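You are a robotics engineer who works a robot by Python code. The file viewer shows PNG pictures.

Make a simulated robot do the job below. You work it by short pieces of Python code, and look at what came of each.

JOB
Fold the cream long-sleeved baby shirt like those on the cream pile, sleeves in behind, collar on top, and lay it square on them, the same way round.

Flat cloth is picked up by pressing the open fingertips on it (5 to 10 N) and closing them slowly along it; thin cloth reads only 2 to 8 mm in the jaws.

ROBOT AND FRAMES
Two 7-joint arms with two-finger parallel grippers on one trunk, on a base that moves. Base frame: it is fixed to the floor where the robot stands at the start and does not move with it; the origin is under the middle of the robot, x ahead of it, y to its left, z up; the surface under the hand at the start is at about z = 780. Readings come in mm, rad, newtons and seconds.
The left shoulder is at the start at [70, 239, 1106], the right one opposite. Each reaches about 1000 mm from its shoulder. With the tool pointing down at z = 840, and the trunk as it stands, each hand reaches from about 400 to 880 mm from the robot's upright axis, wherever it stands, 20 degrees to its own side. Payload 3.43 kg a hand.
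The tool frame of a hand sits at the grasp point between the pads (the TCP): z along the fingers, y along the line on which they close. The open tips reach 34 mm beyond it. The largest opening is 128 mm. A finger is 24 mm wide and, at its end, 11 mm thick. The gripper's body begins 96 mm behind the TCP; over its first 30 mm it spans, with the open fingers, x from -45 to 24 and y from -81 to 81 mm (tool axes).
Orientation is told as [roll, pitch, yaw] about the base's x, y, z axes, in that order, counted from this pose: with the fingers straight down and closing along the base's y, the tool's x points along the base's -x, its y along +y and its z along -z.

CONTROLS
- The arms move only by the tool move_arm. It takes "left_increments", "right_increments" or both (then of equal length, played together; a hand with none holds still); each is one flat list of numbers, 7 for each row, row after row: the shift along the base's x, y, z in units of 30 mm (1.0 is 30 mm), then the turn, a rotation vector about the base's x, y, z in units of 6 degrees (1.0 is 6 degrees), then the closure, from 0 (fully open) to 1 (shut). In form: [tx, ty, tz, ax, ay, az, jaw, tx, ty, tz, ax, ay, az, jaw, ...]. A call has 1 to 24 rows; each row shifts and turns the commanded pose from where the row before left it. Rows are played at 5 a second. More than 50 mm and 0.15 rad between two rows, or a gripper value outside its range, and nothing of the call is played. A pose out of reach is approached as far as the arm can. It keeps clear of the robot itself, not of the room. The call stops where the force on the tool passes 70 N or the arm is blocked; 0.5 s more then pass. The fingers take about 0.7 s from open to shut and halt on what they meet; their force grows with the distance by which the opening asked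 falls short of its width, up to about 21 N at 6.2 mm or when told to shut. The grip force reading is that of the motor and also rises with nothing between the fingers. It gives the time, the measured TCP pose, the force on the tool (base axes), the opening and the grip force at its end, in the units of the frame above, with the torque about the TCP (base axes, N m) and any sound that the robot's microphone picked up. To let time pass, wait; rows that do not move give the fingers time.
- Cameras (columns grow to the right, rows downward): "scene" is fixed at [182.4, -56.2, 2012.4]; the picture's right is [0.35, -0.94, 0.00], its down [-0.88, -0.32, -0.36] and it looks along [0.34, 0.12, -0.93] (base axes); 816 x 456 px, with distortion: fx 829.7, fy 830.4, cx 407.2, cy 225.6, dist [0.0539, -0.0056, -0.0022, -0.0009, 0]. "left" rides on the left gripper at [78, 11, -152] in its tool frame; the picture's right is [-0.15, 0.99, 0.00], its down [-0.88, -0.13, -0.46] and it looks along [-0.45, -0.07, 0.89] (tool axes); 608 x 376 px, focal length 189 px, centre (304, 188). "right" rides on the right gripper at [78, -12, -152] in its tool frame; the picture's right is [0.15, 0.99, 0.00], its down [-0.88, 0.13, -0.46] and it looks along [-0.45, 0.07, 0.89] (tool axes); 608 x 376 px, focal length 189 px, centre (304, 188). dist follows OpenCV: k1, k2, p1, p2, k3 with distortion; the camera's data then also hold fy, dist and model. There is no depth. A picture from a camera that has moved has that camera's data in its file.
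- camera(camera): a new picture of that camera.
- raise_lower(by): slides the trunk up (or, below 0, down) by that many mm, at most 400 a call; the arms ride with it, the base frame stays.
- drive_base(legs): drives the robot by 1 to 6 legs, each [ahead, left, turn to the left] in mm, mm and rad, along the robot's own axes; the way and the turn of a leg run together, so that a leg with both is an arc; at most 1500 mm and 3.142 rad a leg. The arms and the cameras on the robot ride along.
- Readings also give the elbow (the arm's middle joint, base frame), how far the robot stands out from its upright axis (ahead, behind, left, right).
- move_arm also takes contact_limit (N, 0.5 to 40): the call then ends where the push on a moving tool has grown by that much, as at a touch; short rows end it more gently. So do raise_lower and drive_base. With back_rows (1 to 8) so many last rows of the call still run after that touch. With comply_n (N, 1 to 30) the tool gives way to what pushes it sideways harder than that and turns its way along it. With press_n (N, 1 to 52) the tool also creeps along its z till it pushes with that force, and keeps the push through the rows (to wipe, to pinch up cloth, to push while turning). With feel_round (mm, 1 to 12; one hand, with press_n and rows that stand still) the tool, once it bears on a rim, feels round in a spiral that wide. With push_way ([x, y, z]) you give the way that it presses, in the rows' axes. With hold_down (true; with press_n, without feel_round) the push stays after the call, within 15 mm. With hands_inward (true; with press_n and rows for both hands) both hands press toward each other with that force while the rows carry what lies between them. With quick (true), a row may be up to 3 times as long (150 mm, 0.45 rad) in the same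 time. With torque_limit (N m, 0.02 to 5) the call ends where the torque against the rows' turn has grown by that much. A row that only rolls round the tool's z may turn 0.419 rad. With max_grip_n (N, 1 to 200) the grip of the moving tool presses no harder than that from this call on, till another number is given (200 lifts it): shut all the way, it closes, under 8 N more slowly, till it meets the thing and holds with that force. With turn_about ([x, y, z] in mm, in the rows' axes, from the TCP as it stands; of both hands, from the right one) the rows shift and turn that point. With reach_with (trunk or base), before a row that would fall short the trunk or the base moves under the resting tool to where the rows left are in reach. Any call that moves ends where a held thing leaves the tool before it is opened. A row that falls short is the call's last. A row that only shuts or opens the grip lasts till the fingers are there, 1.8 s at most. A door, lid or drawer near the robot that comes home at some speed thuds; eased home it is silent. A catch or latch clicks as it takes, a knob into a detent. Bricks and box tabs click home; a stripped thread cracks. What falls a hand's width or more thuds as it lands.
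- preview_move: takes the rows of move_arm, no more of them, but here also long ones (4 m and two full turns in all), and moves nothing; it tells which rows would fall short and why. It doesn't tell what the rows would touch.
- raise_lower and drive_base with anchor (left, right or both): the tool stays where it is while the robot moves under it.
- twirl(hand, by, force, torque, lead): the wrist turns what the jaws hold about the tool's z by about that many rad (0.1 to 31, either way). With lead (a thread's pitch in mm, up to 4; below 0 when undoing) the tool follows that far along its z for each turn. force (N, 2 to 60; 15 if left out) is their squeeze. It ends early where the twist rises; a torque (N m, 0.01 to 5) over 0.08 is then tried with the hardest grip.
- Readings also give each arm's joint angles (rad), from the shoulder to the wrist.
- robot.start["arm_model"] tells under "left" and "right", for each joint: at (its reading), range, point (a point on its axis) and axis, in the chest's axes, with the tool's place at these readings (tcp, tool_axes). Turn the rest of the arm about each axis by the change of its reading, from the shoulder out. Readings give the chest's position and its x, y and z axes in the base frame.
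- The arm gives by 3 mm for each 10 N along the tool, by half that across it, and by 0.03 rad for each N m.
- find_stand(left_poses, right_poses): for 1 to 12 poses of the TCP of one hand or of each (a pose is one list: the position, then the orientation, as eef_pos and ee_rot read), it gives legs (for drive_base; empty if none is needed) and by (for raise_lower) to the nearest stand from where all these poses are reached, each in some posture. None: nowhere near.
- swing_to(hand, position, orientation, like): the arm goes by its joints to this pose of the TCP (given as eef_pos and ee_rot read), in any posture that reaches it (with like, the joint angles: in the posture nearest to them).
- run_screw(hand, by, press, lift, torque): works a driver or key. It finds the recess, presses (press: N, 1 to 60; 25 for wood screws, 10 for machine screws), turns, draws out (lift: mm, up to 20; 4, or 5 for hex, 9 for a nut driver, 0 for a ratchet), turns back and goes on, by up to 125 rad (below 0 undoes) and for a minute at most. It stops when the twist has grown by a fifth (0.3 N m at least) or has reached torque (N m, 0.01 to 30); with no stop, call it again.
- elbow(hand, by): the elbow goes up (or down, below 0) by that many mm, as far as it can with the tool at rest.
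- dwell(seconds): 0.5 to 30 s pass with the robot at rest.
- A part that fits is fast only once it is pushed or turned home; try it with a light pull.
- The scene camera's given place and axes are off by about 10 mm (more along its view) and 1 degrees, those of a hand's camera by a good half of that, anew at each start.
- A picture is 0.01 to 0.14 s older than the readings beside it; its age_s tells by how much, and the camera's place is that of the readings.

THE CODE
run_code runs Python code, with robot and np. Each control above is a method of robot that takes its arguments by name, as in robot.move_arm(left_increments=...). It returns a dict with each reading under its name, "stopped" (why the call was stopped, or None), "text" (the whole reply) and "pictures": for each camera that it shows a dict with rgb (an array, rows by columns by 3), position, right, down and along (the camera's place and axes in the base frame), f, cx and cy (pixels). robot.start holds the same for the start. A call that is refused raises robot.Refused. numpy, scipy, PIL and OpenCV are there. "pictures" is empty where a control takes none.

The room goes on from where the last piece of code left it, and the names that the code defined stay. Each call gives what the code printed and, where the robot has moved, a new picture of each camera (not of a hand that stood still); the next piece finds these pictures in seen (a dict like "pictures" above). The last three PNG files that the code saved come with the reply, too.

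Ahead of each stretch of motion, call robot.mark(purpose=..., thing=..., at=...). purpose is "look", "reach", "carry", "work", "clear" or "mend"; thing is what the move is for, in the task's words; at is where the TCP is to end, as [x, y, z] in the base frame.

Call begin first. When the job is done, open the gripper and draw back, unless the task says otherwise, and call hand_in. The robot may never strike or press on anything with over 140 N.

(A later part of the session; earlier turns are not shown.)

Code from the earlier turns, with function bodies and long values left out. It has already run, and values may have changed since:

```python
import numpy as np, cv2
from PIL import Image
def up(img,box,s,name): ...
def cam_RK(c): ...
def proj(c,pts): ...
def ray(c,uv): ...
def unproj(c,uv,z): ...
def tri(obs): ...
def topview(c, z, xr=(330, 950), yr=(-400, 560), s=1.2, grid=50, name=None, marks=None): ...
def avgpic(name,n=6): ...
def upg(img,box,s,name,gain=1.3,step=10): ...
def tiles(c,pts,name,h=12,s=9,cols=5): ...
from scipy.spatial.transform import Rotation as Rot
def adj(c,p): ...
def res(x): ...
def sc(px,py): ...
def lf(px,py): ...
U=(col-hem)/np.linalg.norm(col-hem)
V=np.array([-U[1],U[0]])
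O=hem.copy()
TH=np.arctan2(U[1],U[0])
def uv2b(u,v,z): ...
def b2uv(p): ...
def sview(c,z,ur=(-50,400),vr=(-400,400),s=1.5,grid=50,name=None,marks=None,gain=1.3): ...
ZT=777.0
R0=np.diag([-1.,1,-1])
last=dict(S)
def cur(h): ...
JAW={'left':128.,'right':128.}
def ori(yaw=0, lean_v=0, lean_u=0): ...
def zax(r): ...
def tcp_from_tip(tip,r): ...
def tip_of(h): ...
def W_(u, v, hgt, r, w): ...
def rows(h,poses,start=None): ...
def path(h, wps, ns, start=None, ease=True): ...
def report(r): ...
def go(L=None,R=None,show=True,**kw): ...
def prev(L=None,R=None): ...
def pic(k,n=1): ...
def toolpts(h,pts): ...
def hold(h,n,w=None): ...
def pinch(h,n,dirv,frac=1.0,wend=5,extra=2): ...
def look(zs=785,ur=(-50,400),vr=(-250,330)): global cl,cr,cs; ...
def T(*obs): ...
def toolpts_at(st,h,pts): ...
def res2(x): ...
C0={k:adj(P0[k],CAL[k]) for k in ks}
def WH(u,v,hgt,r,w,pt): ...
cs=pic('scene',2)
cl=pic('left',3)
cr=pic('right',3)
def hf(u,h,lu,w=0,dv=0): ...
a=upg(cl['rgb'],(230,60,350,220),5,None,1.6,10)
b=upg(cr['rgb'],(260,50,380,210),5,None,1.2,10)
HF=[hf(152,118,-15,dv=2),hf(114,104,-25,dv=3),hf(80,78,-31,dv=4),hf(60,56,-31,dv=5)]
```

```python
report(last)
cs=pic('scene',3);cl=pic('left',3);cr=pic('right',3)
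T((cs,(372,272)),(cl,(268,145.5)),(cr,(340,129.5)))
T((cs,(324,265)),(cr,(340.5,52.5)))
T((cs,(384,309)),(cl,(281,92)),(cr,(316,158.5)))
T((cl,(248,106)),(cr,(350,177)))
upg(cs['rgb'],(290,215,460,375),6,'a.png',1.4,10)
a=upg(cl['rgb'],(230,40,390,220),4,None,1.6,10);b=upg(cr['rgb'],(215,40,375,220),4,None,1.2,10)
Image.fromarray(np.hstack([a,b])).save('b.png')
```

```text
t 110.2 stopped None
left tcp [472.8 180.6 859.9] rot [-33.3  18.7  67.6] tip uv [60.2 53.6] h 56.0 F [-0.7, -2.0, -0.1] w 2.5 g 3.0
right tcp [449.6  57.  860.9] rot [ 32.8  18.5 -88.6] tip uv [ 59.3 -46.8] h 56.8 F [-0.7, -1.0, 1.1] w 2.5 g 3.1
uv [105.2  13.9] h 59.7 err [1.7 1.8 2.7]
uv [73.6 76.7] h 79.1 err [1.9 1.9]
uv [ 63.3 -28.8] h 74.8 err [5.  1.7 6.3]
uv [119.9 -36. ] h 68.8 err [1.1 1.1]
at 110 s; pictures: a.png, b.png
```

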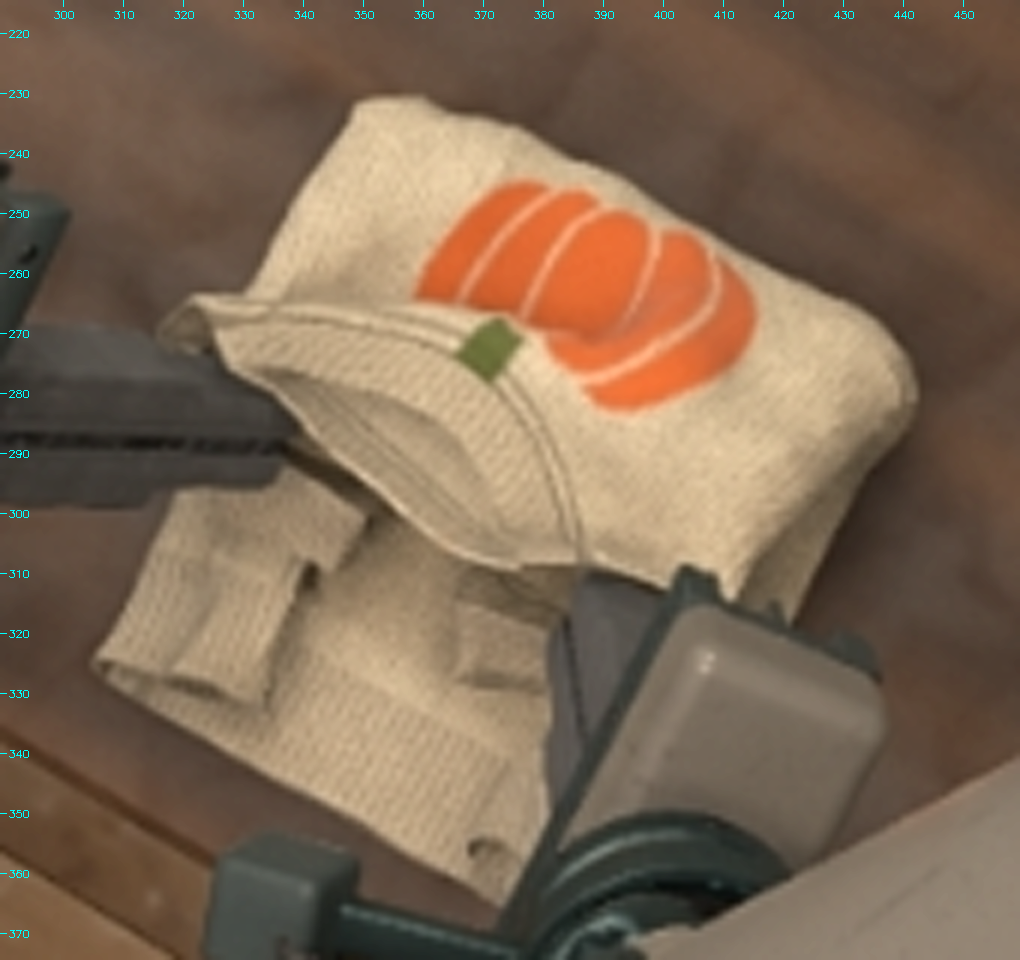

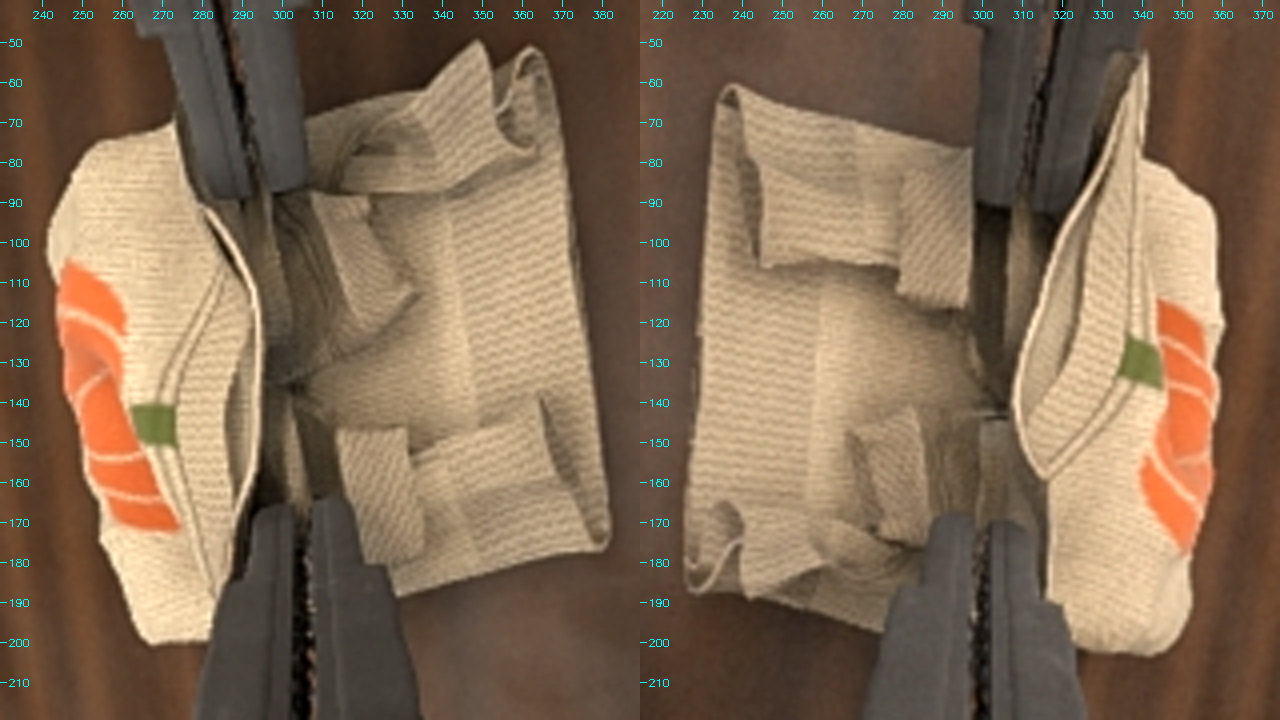

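```python
def hf2(u,h,lu,w=0,dv=0,sh=0,lv=22): return W_(u,49+dv+sh,h,ori(90,lv,lu),w),W_(u,-42-dv+sh,h,ori(-90,-lv,lu),w)
HF=[hf2(47,50,-29,dv=7,sh=-4,lv=25),hf2(36,42,-26,dv=8,sh=-7,lv=28)]
prev([a for a,b in HF],[b for a,b in HF])
robot.mark(purpose='work',thing='fold the collar half of the cream shirt over the hem half',at=[float(a) for a in HF[-1][0][0]])
r=go(path('left',[a for a,b in HF],[3,3]),path('right',[b for a,b in HF],[3,3]))
look(805,vr=(-290,290))
```

```text
every row is in reach
t 111.9 stopped None
left tcp [452.2 183.6 845.3] rot [-29.   24.9  66.7] tip uv [36.3 49.7] h 41.3 F [-0.9, -2.0, 0.2] w 2.5 g 2.7
right tcp [427.3  46.9 845.6] rot [ 28.9  25.2 -87.2] tip uv [ 36.2 -57.3] h 41.7 F [-0.8, -1.4, 1.0] w 2.5 g 3.2
at 112 s; pictures: scene, right, left, a.png, b.png, c.png
```

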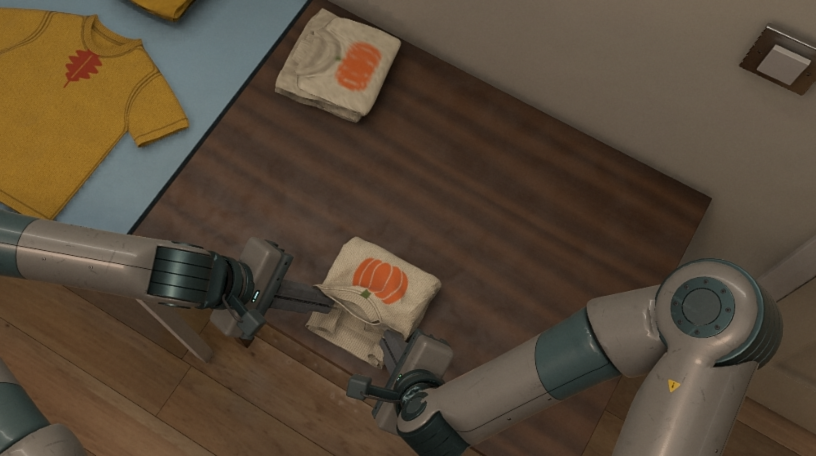

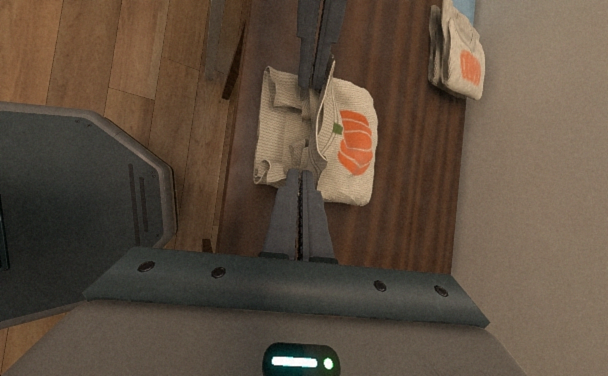

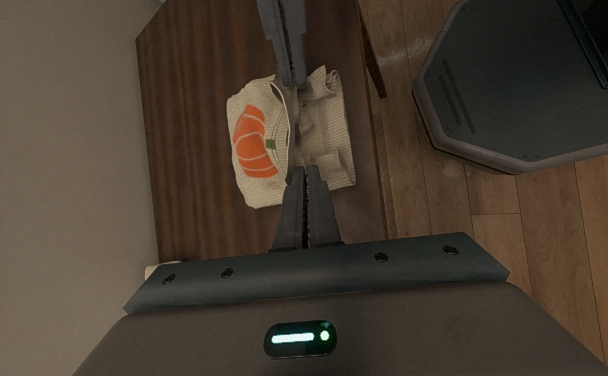

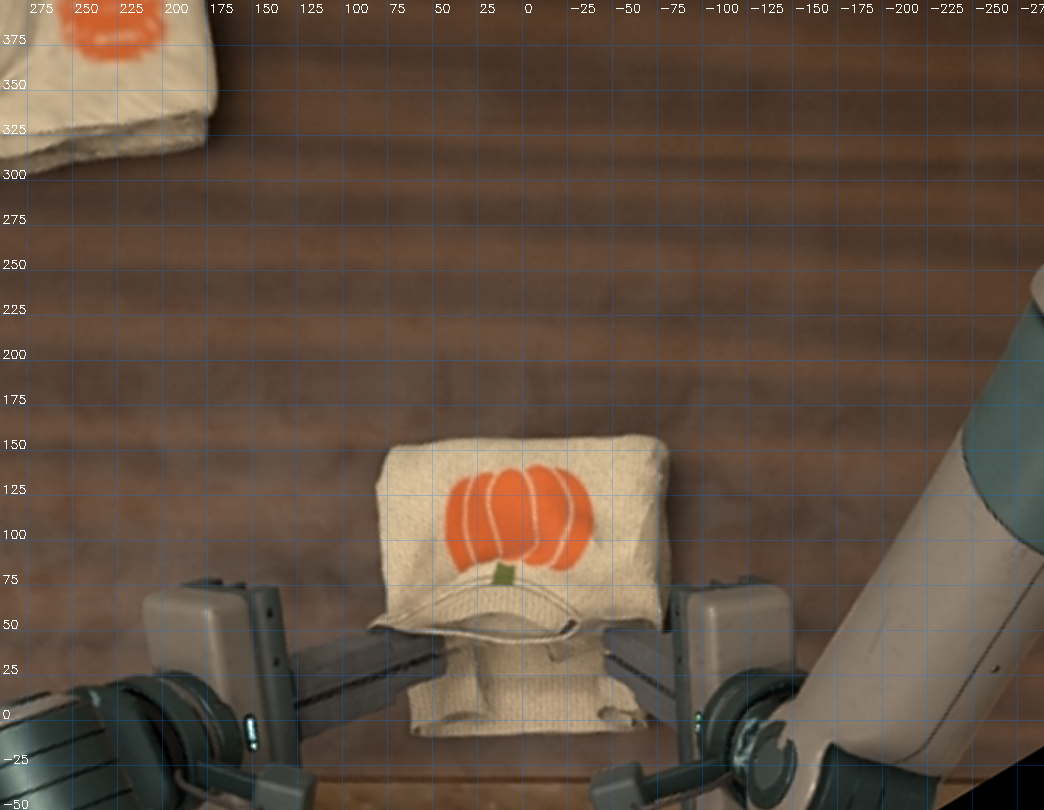

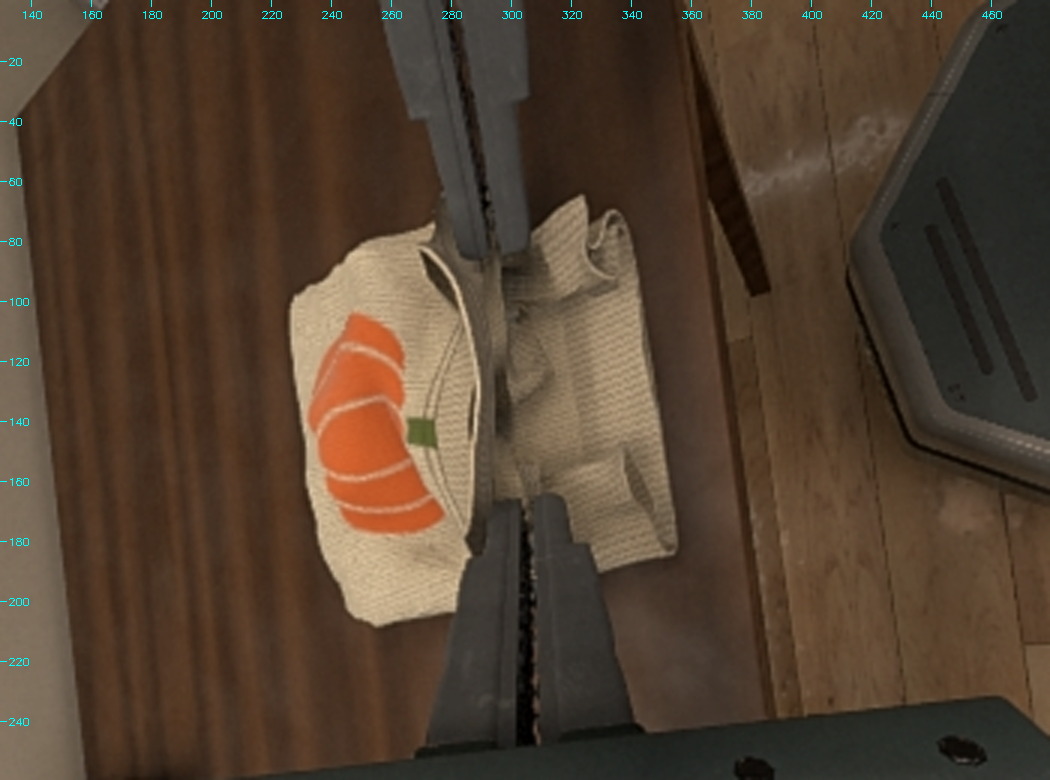

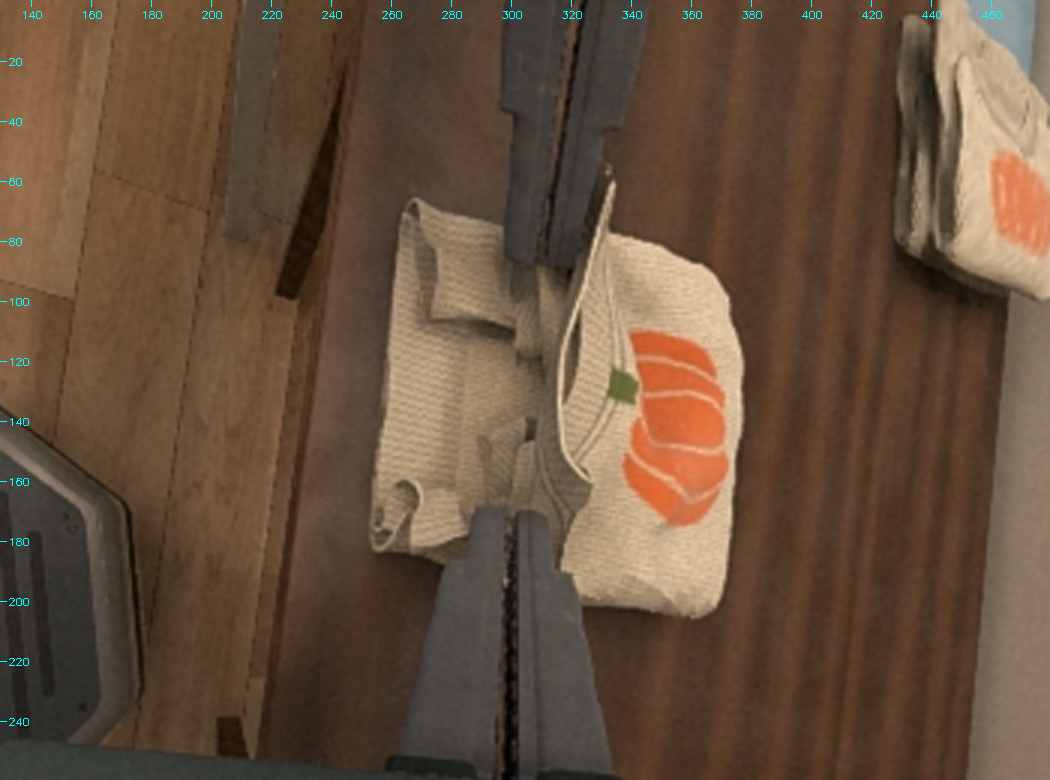

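```python
HF=[hf2(33,42,-26,w=16,dv=8,sh=-7,lv=28),hf2(18,48,-23,w=16,dv=22,sh=-5,lv=28),hf2(0,72,-16,w=20,dv=62,sh=0,lv=26)]
Lw=[a for a,b in HF];Rw=[b for a,b in HF]
prev(Lw,Rw)
robot.mark(purpose='clear',thing='let go of the folded cream shirt',at=[float(a) for a in Lw[-1][0]])
r=go(path('left',Lw,[3,3,4]),path('right',Rw,[3,3,4]))
look(805,vr=(-290,290))
```

```text
right hand would fall short: row 2, 3 (row 2: joint 4 at its end (1 is at the shoulder); short by 10.0 mm and 0.017 rad; the last pose is in reach with the trunk moved by -150.0 mm; with reach_with the robot looks for a place from which the rows are in reach)
t 113.7 stopped None
left tcp [438.1 202.6 853.1] rot [-25.4  25.6  67.9] tip uv [17.3 65.8] h 48.4 F [-1.1, -2.0, 0.0] w 15.5 g 0.0
right tcp [416.1  43.8 849.1] rot [ 26.8  25.1 -88.1] tip uv [ 24.9 -62.6] h 44.6 F [-0.9, -1.4, 1.0] w 15.5 g 0.1
at 114 s; pictures: scene, right, left, a.png, b.png, c.png
```

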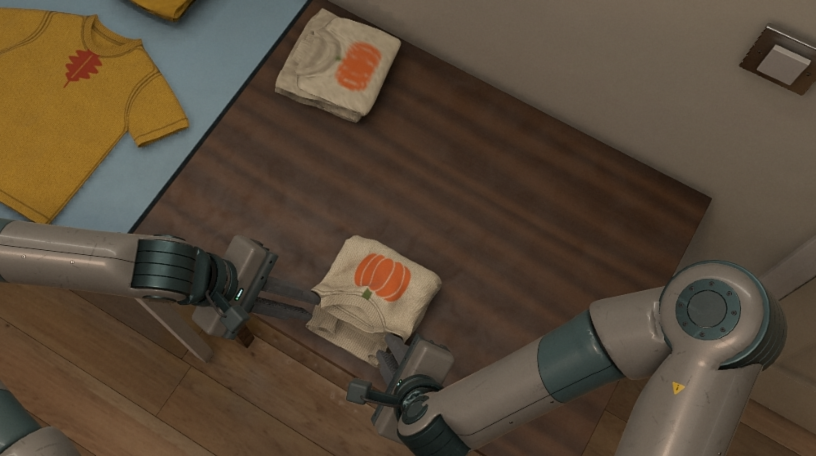

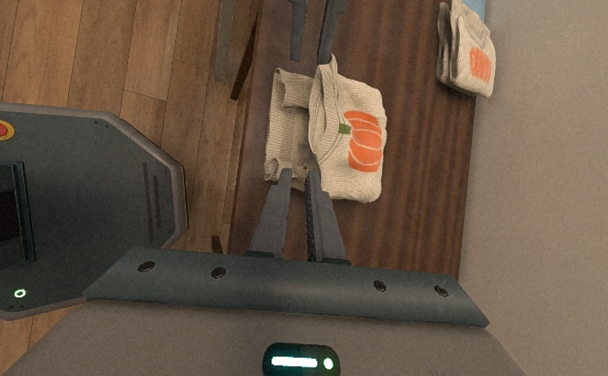

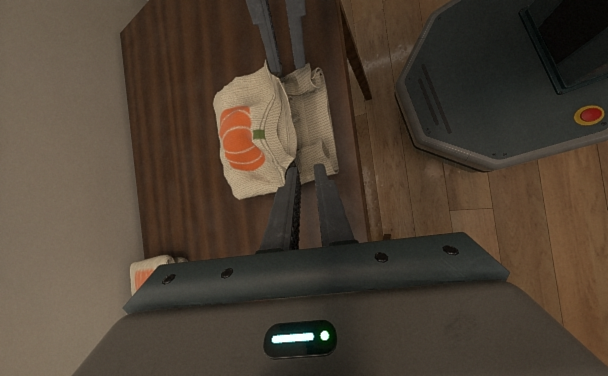

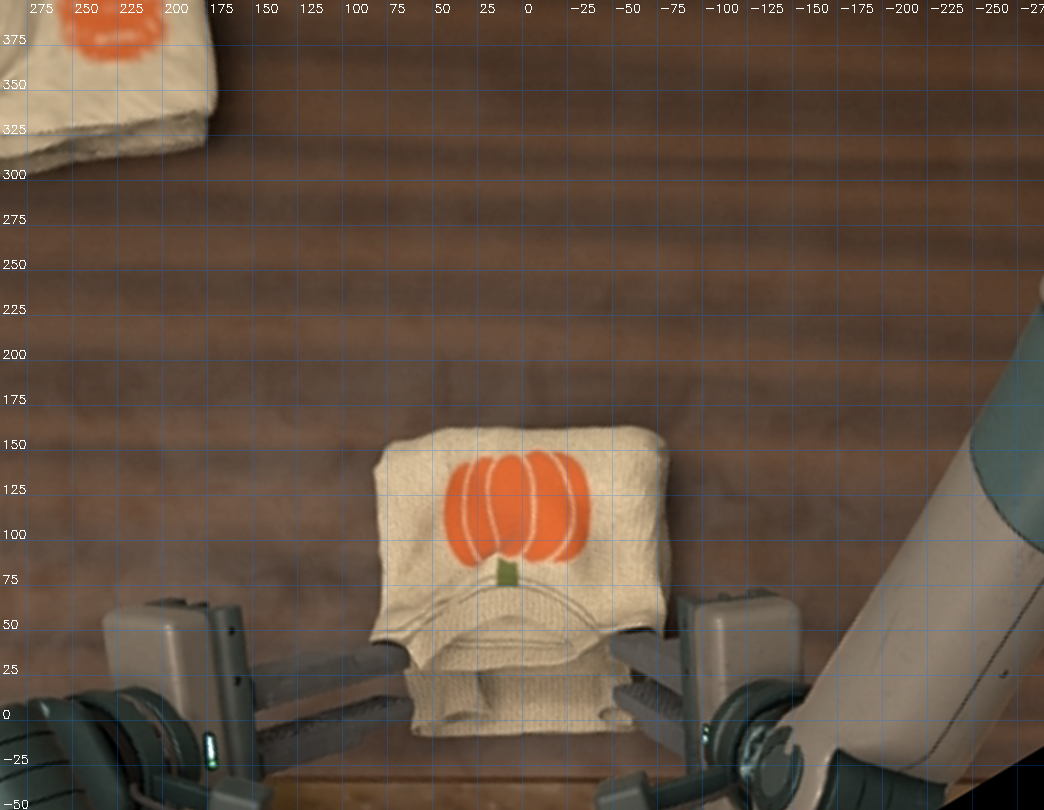

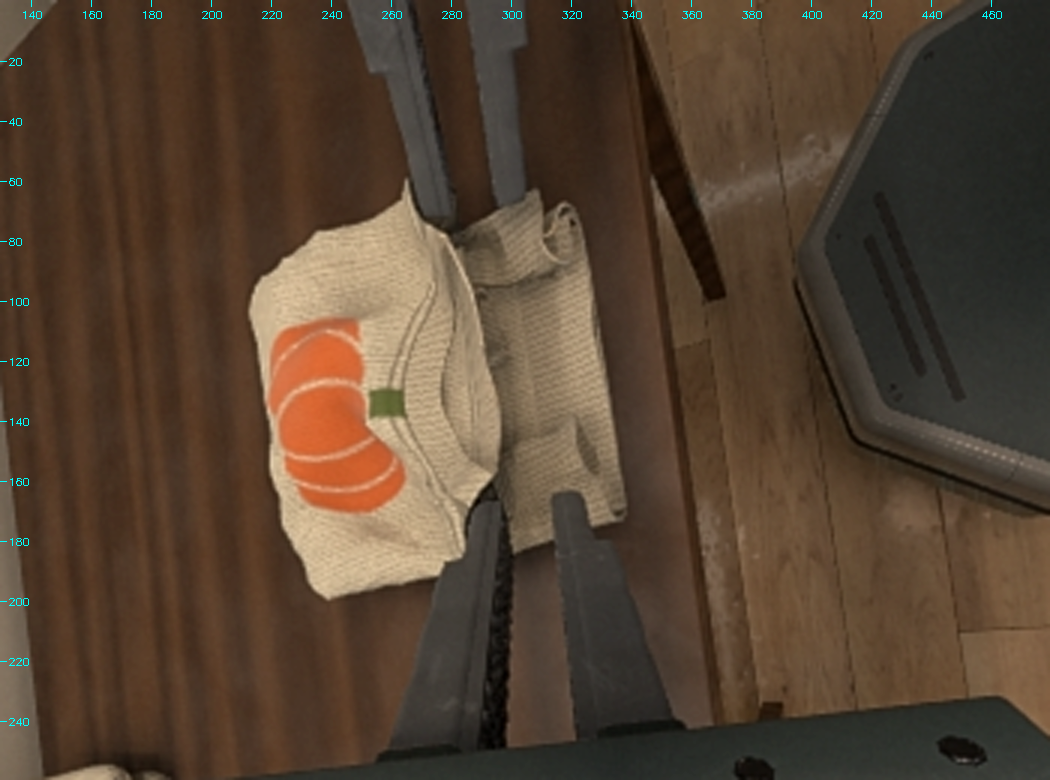

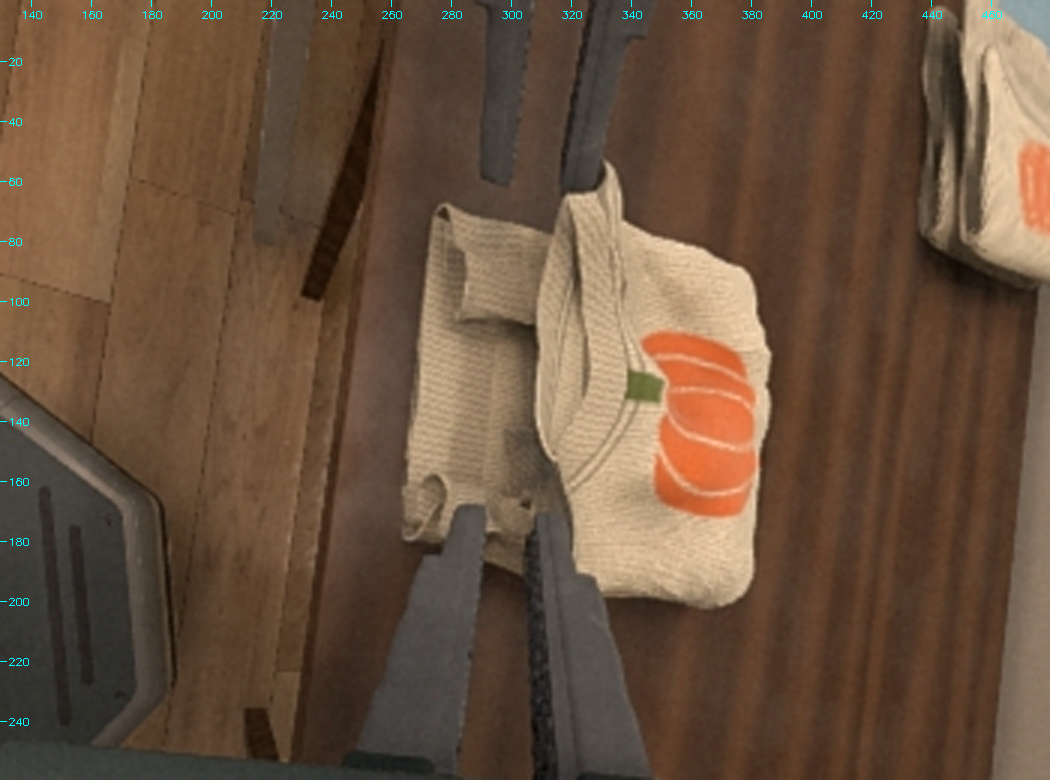

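```python
JAW['left']=JAW['right']=16
Lw=[W_(12,95,48,ori(90,28,-17),16),W_(20,130,80,ori(90,24,-6),28)]
Rw=[W_(18,-95,45,ori(-90,-28,-16),16),W_(20,-135,80,ori(-90,-24,-4),28)]
p=robot.preview_move(left_increments=rows('left',path('left',Lw,[4,4])),right_increments=rows('right',path('right',Rw,[4,4])));print(p['text'])
if 'every row' in p['text']:
    robot.mark(purpose='clear',thing='let go of the folded cream shirt',at=[float(a) for a in Lw[-1][0]])
    r=go(path('left',Lw,[4,4]),path('right',Rw,[4,4]))
    look(805,ur=(-60,250),vr=(-200,200))
```

```text
right hand would fall short: row 2 (row 2: joint 4 at its end (1 is at the shoulder); short by 10.0 mm and 0.035 rad; another posture of the arm reaches the last pose; with reach_with the robot looks for a place from which the rows are in reach)
at 114 s; pictures: scene
```

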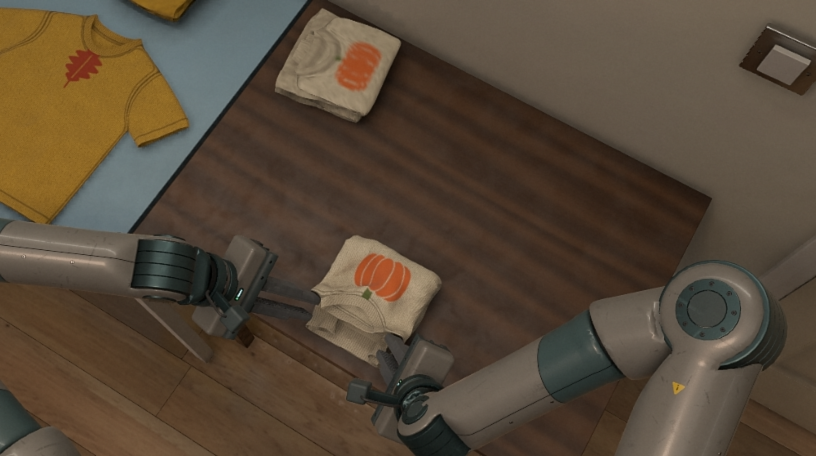

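```python
Lw=[W_(12,95,48,ori(90,28,-17),16),W_(22,130,80,ori(90,22,-5),28)]
Rw=[W_(22,-92,45,ori(-90,-21,-11),16),W_(36,-138,80,ori(-88,-13,2),28)]
pl,pr=path('left',Lw,[4,4]),path('right',Rw,[4,4])
p=robot.preview_move(left_increments=rows('left',pl),right_increments=rows('right',pr));print(p['text'])
if 'every row' in p['text']:
    robot.mark(purpose='clear',thing='let go of the folded cream shirt',at=[float(a) for a in Lw[-1][0]])
    r=go(pl,pr)
    look(805,ur=(-60,250),vr=(-200,200))
    sview(cs,805,(-50,220),(-140,140),3.4,10,name='a.png');
```

```text
every row is in reach
t 116.5 stopped None
left tcp [462.8 261.1 888.5] rot [-5.5 22.1 77.8] tip uv [ 22.4 130.9] h 80.1 F [-1.2, -1.7, 0.5] w 27.6 g 0.1
right tcp [427.5 -26.4 890.5] rot [ -1.3  13.3 -98.6] tip uv [  35.4 -137.6] h 80.4 F [-0.7, -0.9, 0.2] w 28.5 g 0.1
at 116 s; pictures: scene, right, left, b.png, c.png, a.png
```

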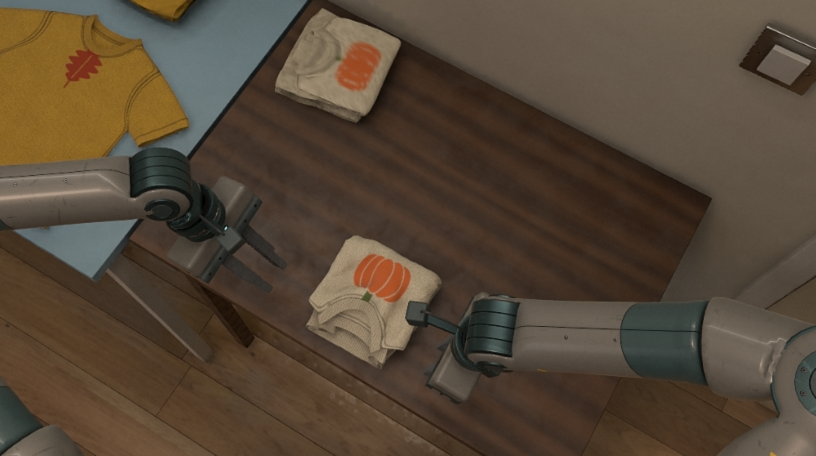

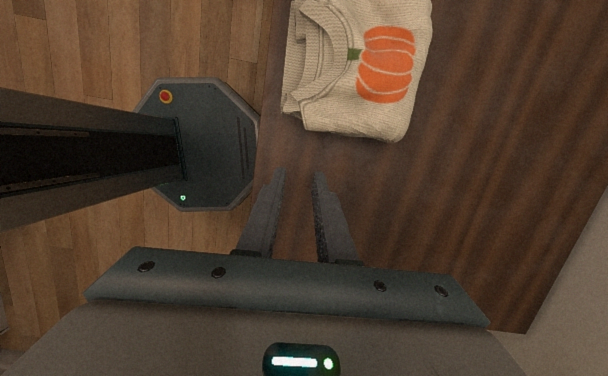

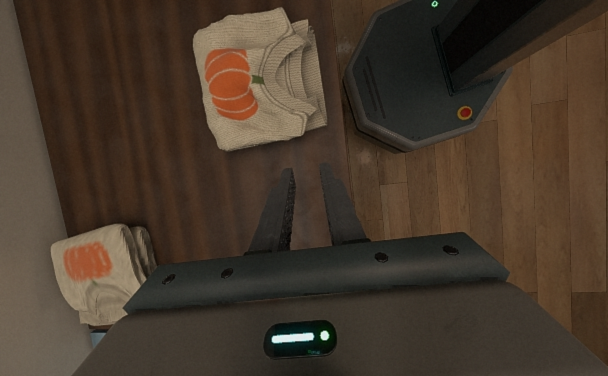

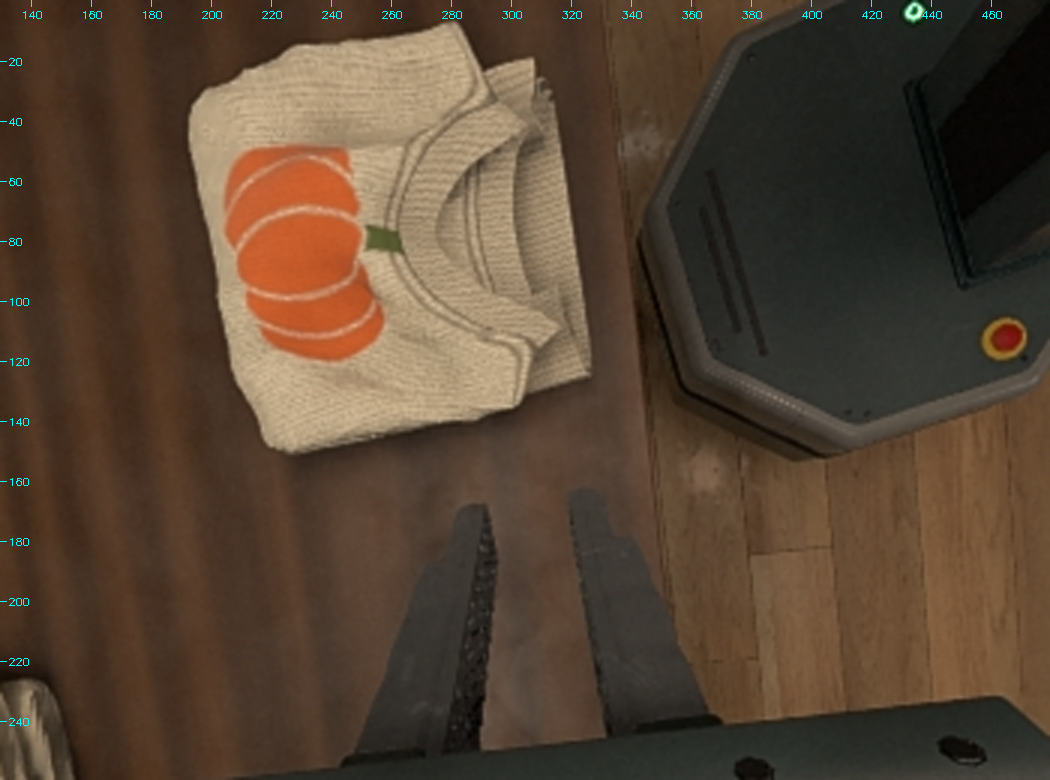

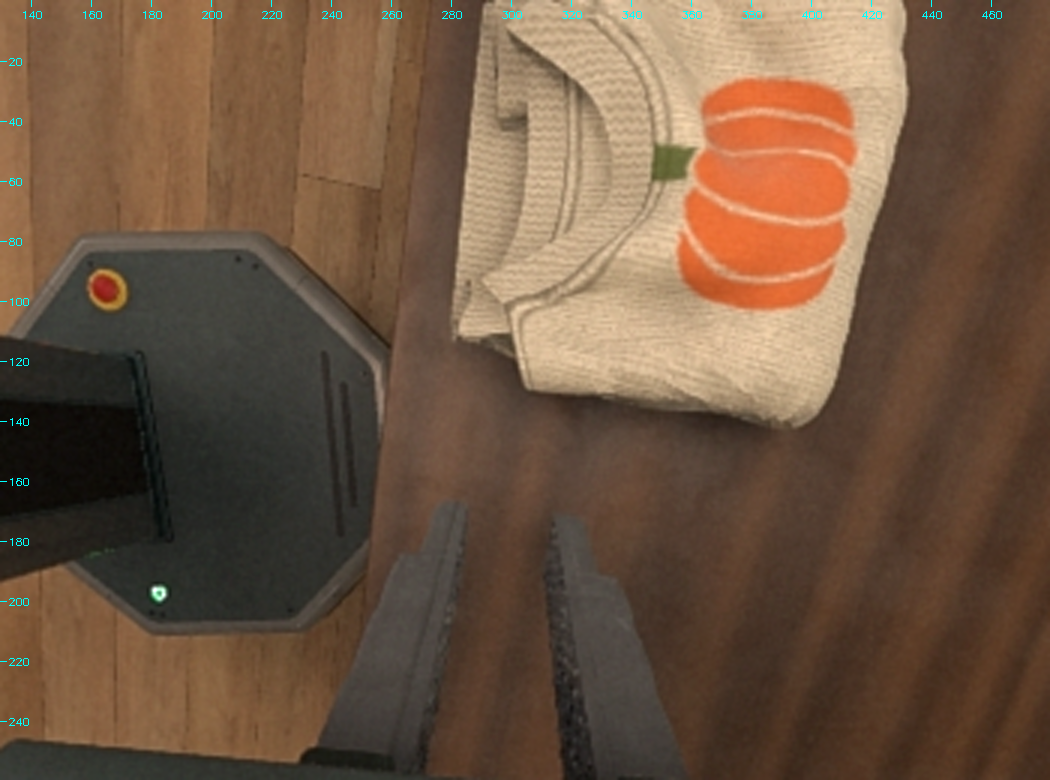

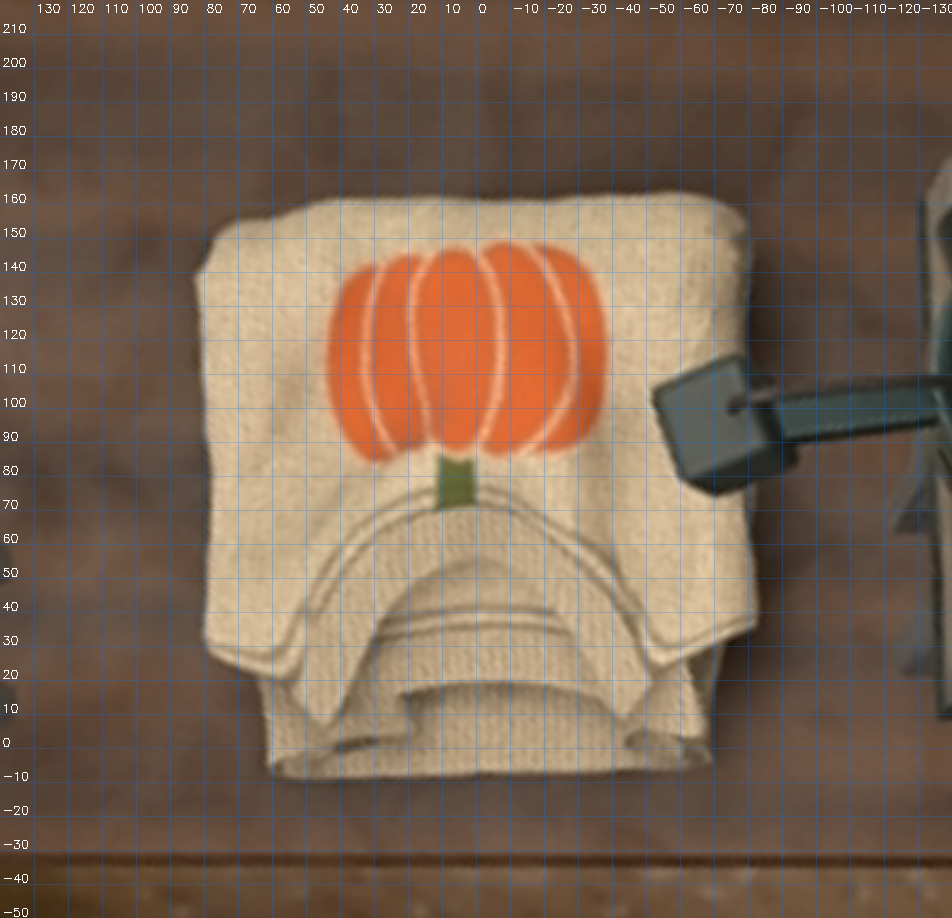

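```python
print('stem');T((cs,(367,297)),(cl,(257.5,79.5)),(cr,(353,54)))
print('collar tip R');T((cl,(307,43.5)),(cr,(290,93)))
print('collar tip L');T((cl,(316,109)),(cr,(298,9)))
print('shoulder R');T((cl,(282,7.5)),(cr,(305,129)))
# dense heights by plane sweep between the two hand cameras and the scene camera
def grayv(c,z,ur,vr,s):
    H=int((ur[1]-ur[0])*s);W=int((vr[1]-vr[0])*s)
    UU,VV=np.meshgrid(ur[1]-np.arange(H)/s,vr[1]-np.arange(W)/s,indexing='ij')
    xy=O+UU.ravel()[:,None]*U+VV.ravel()[:,None]*V
    uv=proj(c,np.c_[xy,np.full(len(xy),z)]).astype(np.float32)
    g=c['rgb'].astype(np.float32)[:,:,1]
    return cv2.remap(g,uv[:,0].reshape(H,W),uv[:,1].reshape(H,W),cv2.INTER_LINEAR)
def sweep(c1,c2,ur,vr,zs,k=17):
    sc_=[]
    for z in zs:
        a=cv2.GaussianBlur(grayv(c1,z,ur,vr,1),(0,0),1);b=cv2.GaussianBlur(grayv(c2,z,ur,vr,1),(0,0),1)
        f=lambda m: cv2.blur(m,(k,k))
        ma,mb=f(a),f(b)
        sc_.append((f(a*b)-ma*mb)/np.sqrt((f(a*a)-ma*ma+2)*(f(b*b)-mb*mb+2)))
    sc_=np.array(sc_);return zs[sc_.argmax(0)],sc_.max(0)
zz,q=sweep(cl,cr,(-10,170),(-90,90),np.arange(780,850,1.0))
for u in range(160,-1,-15):
    print(u,[ (int(zz[170-u,90-v]-780) if q[170-u,90-v]>0.75 else None) for v in range(75,-76,-15)])
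a=topview(C0['scene'],810,(740,1000),(190,450),2.2,grid=20)
b=topview(C0['left'],810,(740,1000),(190,450),2.2,grid=20)
Image.fromarray(np.hstack([a,b])).save('a.png')
a=topview(cs,810,(740,1000),(190,450),2.2,grid=20)
b=topview(cl,810,(740,1000),(190,450),2.2,grid=20)
Image.fromarray(np.hstack([a,b])).save('b.png')
print(last['text'])
```

```text
stem
uv [73.1  3.1] h 42.2 err [1.3 0.2 1.3]
collar tip R
uv [  7.6 -41.1] h 16.1 err [0.1 0.1]
collar tip L
uv [ 5.  45.2] h 21.5 err [1. 1.]
shoulder R
uv [ 32.9 -81.6] h 29.1 err [0.5 0.5]
160 [16, 16, 24, 36, 37, 36, 36, 38, 39, 37, 35]
145 [19, 25, 32, 45, 46, 43, 50, 52, 45, 40, 34]
130 [15, None, 33, 34, 57, 8, 28, 46, 47, 50, 36]
115 [14, None, 28, None, None, 8, 48, 4, 44, 54, 38]
100 [11, None, 25, 26, 32, None, 48, None, 42, None, 42]
85 [8, None, 25, 27, 43, 45, 46, 22, 40, None, 39]
70 [5, None, None, None, 40, 40, 39, 41, 36, None, 35]
55 [0, None, None, 37, None, None, None, None, None, None, 32]
40 [0, None, None, 30, None, None, None, None, 28, None, 30]
25 [2, None, None, 28, 19, 19, 15, None, None, 26, 29]
10 [None, 2, None, None, None, 3, 12, None, 20, 23, None]
clock: 116.5
left_eef_pos: [462.8, 261.1, 888.5]
left_ee_rot: [-0.096, 0.386, 1.358]
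left_wrist_force: [-1.2, -1.7, 0.5]
left_torque: [0.32, -0.23, 0.14]
left_gripper_width: 27.6
left_grip_force: 0.1
left_joint angles: [1.925, 1.166, -1.984, 2.238, 1.834, -1.075, 2.347]
left_elbow: [259.0, 621.0, 1158.0]
right_eef_pos: [427.5, -26.4, 890.5]
right_ee_rot: [-0.023, 0.232, -1.721]
right_wrist_force: [-0.7, -0.9, 0.2]
right_torque: [0.15, -0.11, -0.03]
right_gripper_width: 28.5
right_grip_force: 0.1
right_joint angles: [2.152, 0.353, -2.18, 2.288, -1.419, 0.721, 0.318]
right_elbow: [424.0, -362.0, 1312.0]
left joints allow a turn about the tool's z of: [5.411, -0.698]
right joints allow a turn about the tool's z of: [3.142, -3.316]
trunk travel left (down, up): [-582.0, 358.0]
robot x, y, heading: [0.8, -2.9, -0.005]
stands out: [530.0, 300.0, 700.0, 440.0]
chest position: [3.8, 1.5, 1101.2]
chest axes: [[1.0, 0.0001, -0.0035], [-0.0001, 1.0, -0.0014], [0.0035, 0.0014, 1.0]]
at 116 s; pictures: a.png, b.png
```

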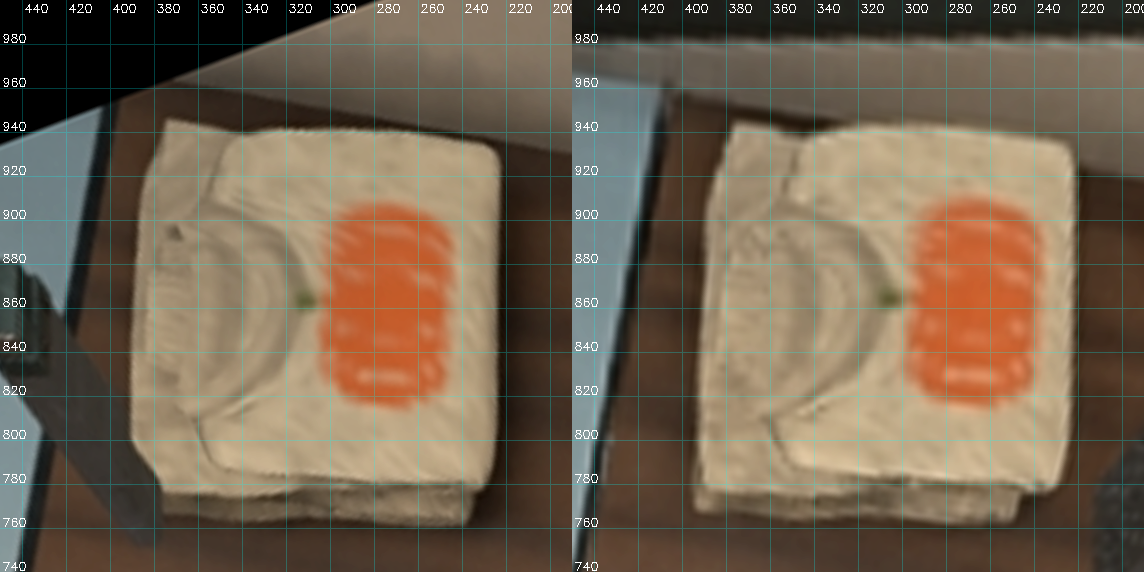

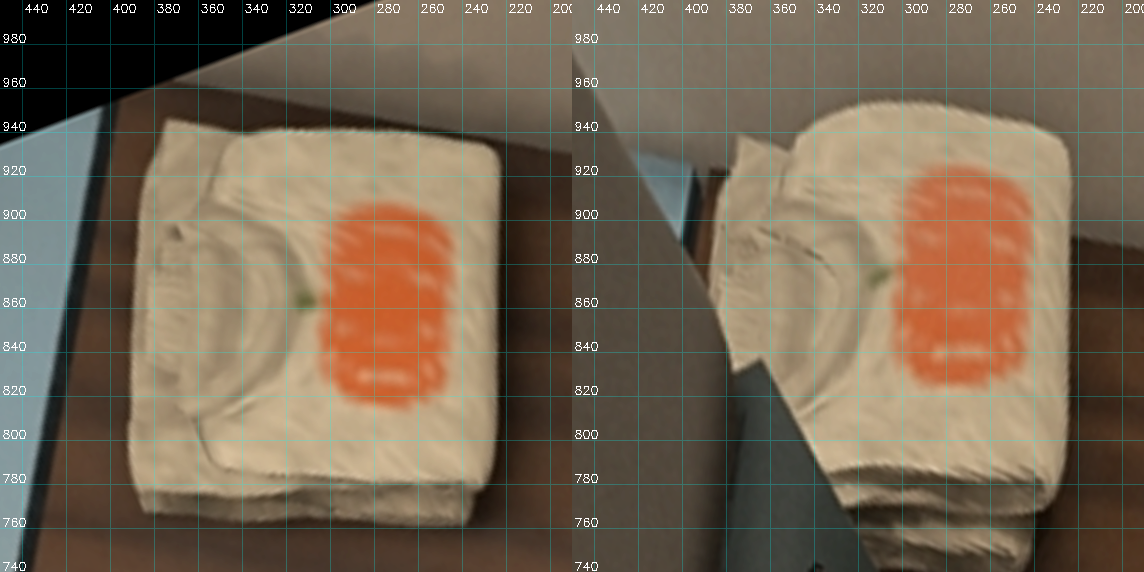

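```python
for n,c,uv,z in (('skirt',C0['scene'],(655,352),0),('door',C0['scene'],(760,395),0),('legFL',C0['scene'],(248,346),0),('blueleg',C0['scene'],(207,361),0)):
    p=unproj(c,uv,z)[0];print(n,p,b2uv(p))
for uv in [(79,80),(156,78),(218,78),(259,116),(255,170),(228,210),(180,211)][1:]:
    print('base',[np.round(unproj(cr,uv,z)[0][:2]) for z in (150,250)])
upg(C0['scene']['rgb'],(600,160,816,456),3,'a.png',1.6,20)
upg(cr['rgb'],(0,0,608,376),1.9,'b.png',1.3,40);
```

```text
skirt [ 821.169 -482.585    0.   ] [ 505.488 -523.597]
door [ 808.119 -741.355    0.   ] [ 539.057 -780.512]
legFL [485.019 455.622   0.   ] [  6.532 339.114]
blueleg [416.855 533.001   0.   ] [-74.405 403.014]
base [array([-184.,  295.]), array([-116.,  265.])]
base [array([ 79., 293.]), array([118., 263.])]
base [array([243., 138.]), array([264., 125.])]
base [array([ 207., -105.]), array([232., -91.])]
base [array([  57., -305.]), array([  99., -269.])]
base [array([-183., -306.]), array([-115., -270.])]
at 116 s; pictures: a.png, b.png
```

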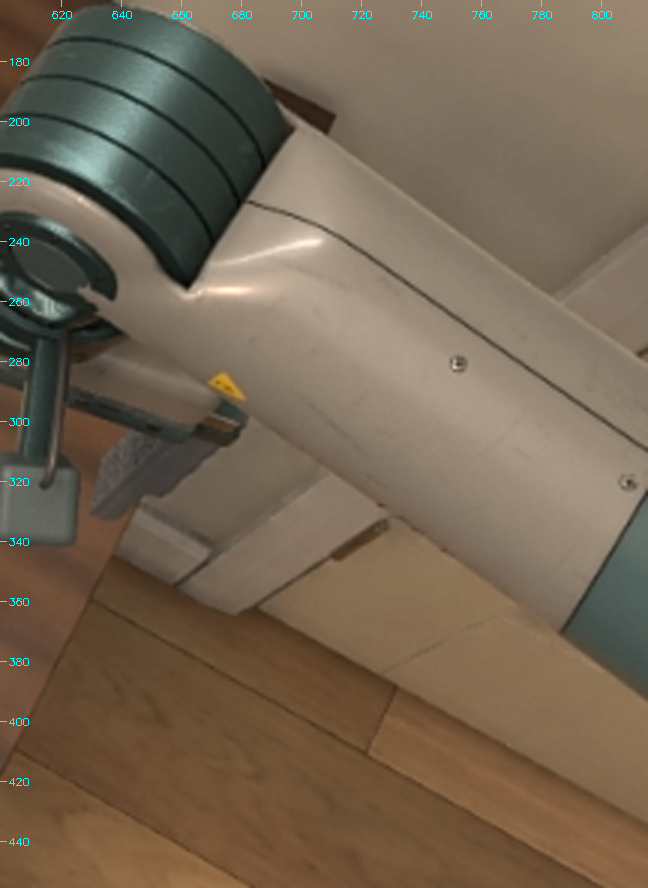

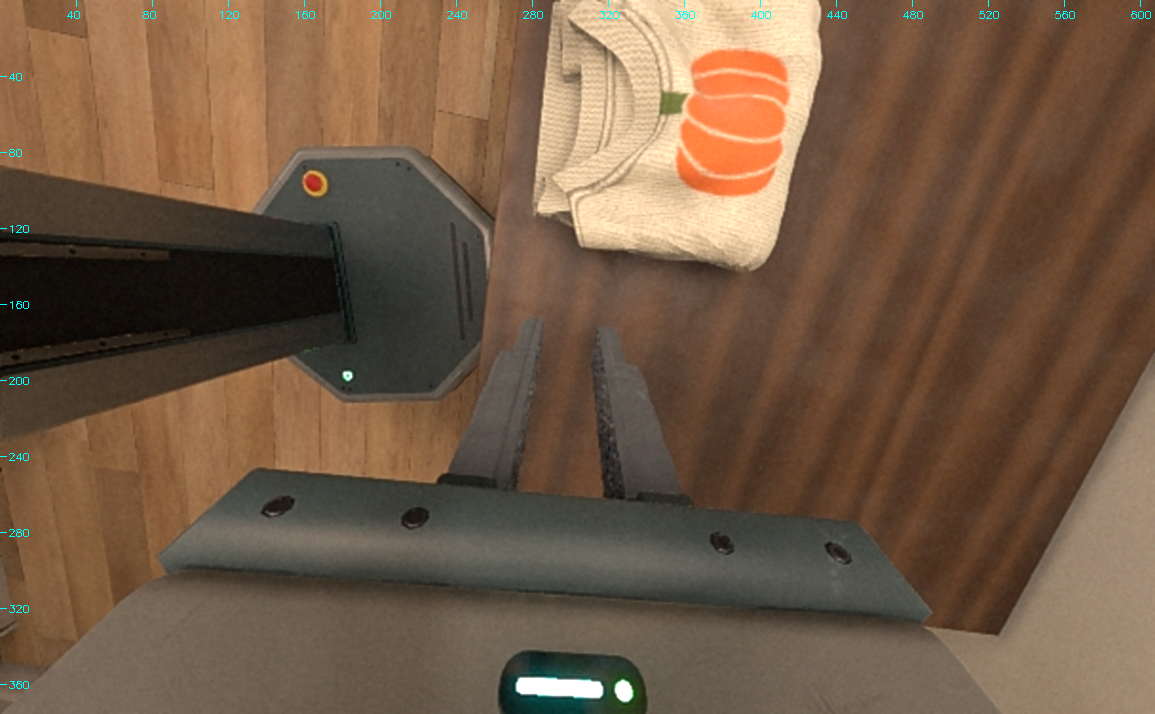

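```python
PC=np.array([859.,308.]); PHI=np.radians(87.0)-(TH+np.pi)
print(np.degrees(PHI))
C_uv=uv2b(78,0,0)[:2]
def side(h,u,vpad,hgt,lean,w,wcmd=None,lu=0):
    # pose from the inner pad's lower edge; lean about the shirt's long axis
    r=ori(0,lean,lu); s=1 if h=='left' else -1
    return (uv2b(u,vpad,ZT+hgt)-r.apply(R0@np.array([0,-s*w/2,34.])),r,w if wcmd is None else wcmd)
def xf(pose,c,phi,dz=0):
    p,r,w=pose;Rz=Rot.from_euler('z',phi)
    q=Rz.apply(p-np.r_[C_uv,0])+np.r_[c,dz]
    return (q,Rz*r,w)
Lw=[side('left',55,33,60,9,56),side('left',55,33,14,9,56),side('left',55,33,14,20,15)]
Rw=[side('right',55,-36,60,-9,56),side('right',55,-36,14,-9,56),side('right',55,-36,14,-20,15)]
prev(Lw,Rw)
sh=np.array([80,70.])
Lw=[side('left',55,33,100,10,15),side('left',55,33,170,0,15)]
Rw=[side('right',55,-36,100,-30,15),side('right',55,-36,170,-40,15)]
for f,c,hh in ((0.33,C_uv+(PC-sh-C_uv)*0.33,170),(0.66,C_uv+(PC-sh-C_uv)*0.66,170),(1,PC-sh+[0,-100],170),(1,PC-sh,60)):
    Lw.append(xf(side('left',55,33,hh,-12*f,15),c,PHI*f));Rw.append(xf(side('right',55,-36,hh,-40-12*f,15),c,PHI*f))
prev(Lw,Rw)
```

```text
-82.66877959218401
every row is in reach
every row is in reach
at 116 s; pictures: scene
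```

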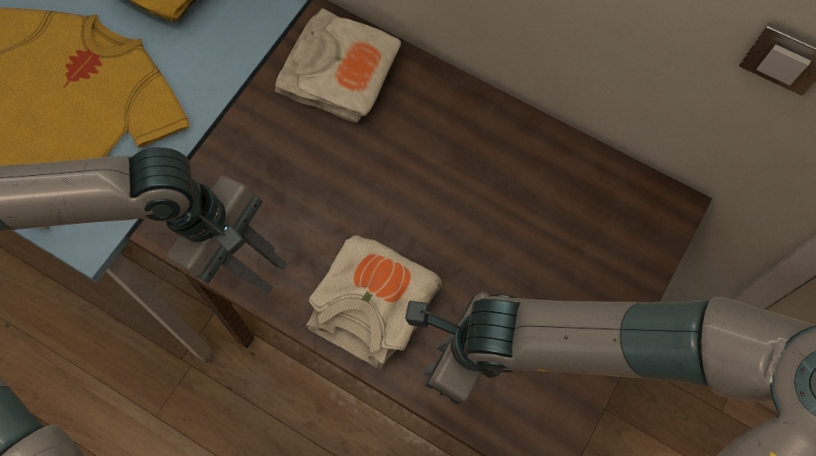

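```python
Lw=[W_(40,105,72,ori(22,13),48),side('left',56,36,52,9.5,56)]
Rw=[W_(46,-110,72,ori(-22,-11),48),side('right',56,-38,52,-9.5,56)]
pl,pr=path('left',Lw,[10,6]),path('right',Rw,[10,6])
p=robot.preview_move(left_increments=rows('left',pl),right_increments=rows('right',pr));print(p['text'])
if 'every row' in p['text']:
    robot.mark(purpose='reach',thing='both side edges of the folded cream shirt',at=[float(a) for a in Lw[-1][0]])
    r=go(pl,pr)
    cs=pic('scene',2);cl=pic('left',3);cr=pic('right',3)
    upg(cl['rgb'],(110,60,430,300),3.3,'a.png',1.4,20);upg(cr['rgb'],(180,60,500,300),3.3,'b.png',1.1,20)
    a=sview(cl,788,(-30,130),(-20,120),4,10,gain=1.4);b=sview(cr,788,(-30,130),(-120,20),4,10,gain=1.1)
    Image.fromarray(np.hstack([a,b])).save('c.png')
```

```text
every row is in reach
t 120.4 stopped None
left tcp [485.2 180.2 857.6] rot [ -9.7  -0.1 -10.4] tip uv [56.2 62.5] h 47.1 F [-1.0, -0.2, 0.4] w 56.4 g 0.1
right tcp [459.7  42.6 857.8] rot [  9.6  -0.1 -10.4] tip uv [ 55.8 -66.1] h 47.3 F [-0.5, -0.7, 0.1] w 54.2 g 0.1
at 120 s; pictures: scene, right, left, a.png, b.png, c.png
```

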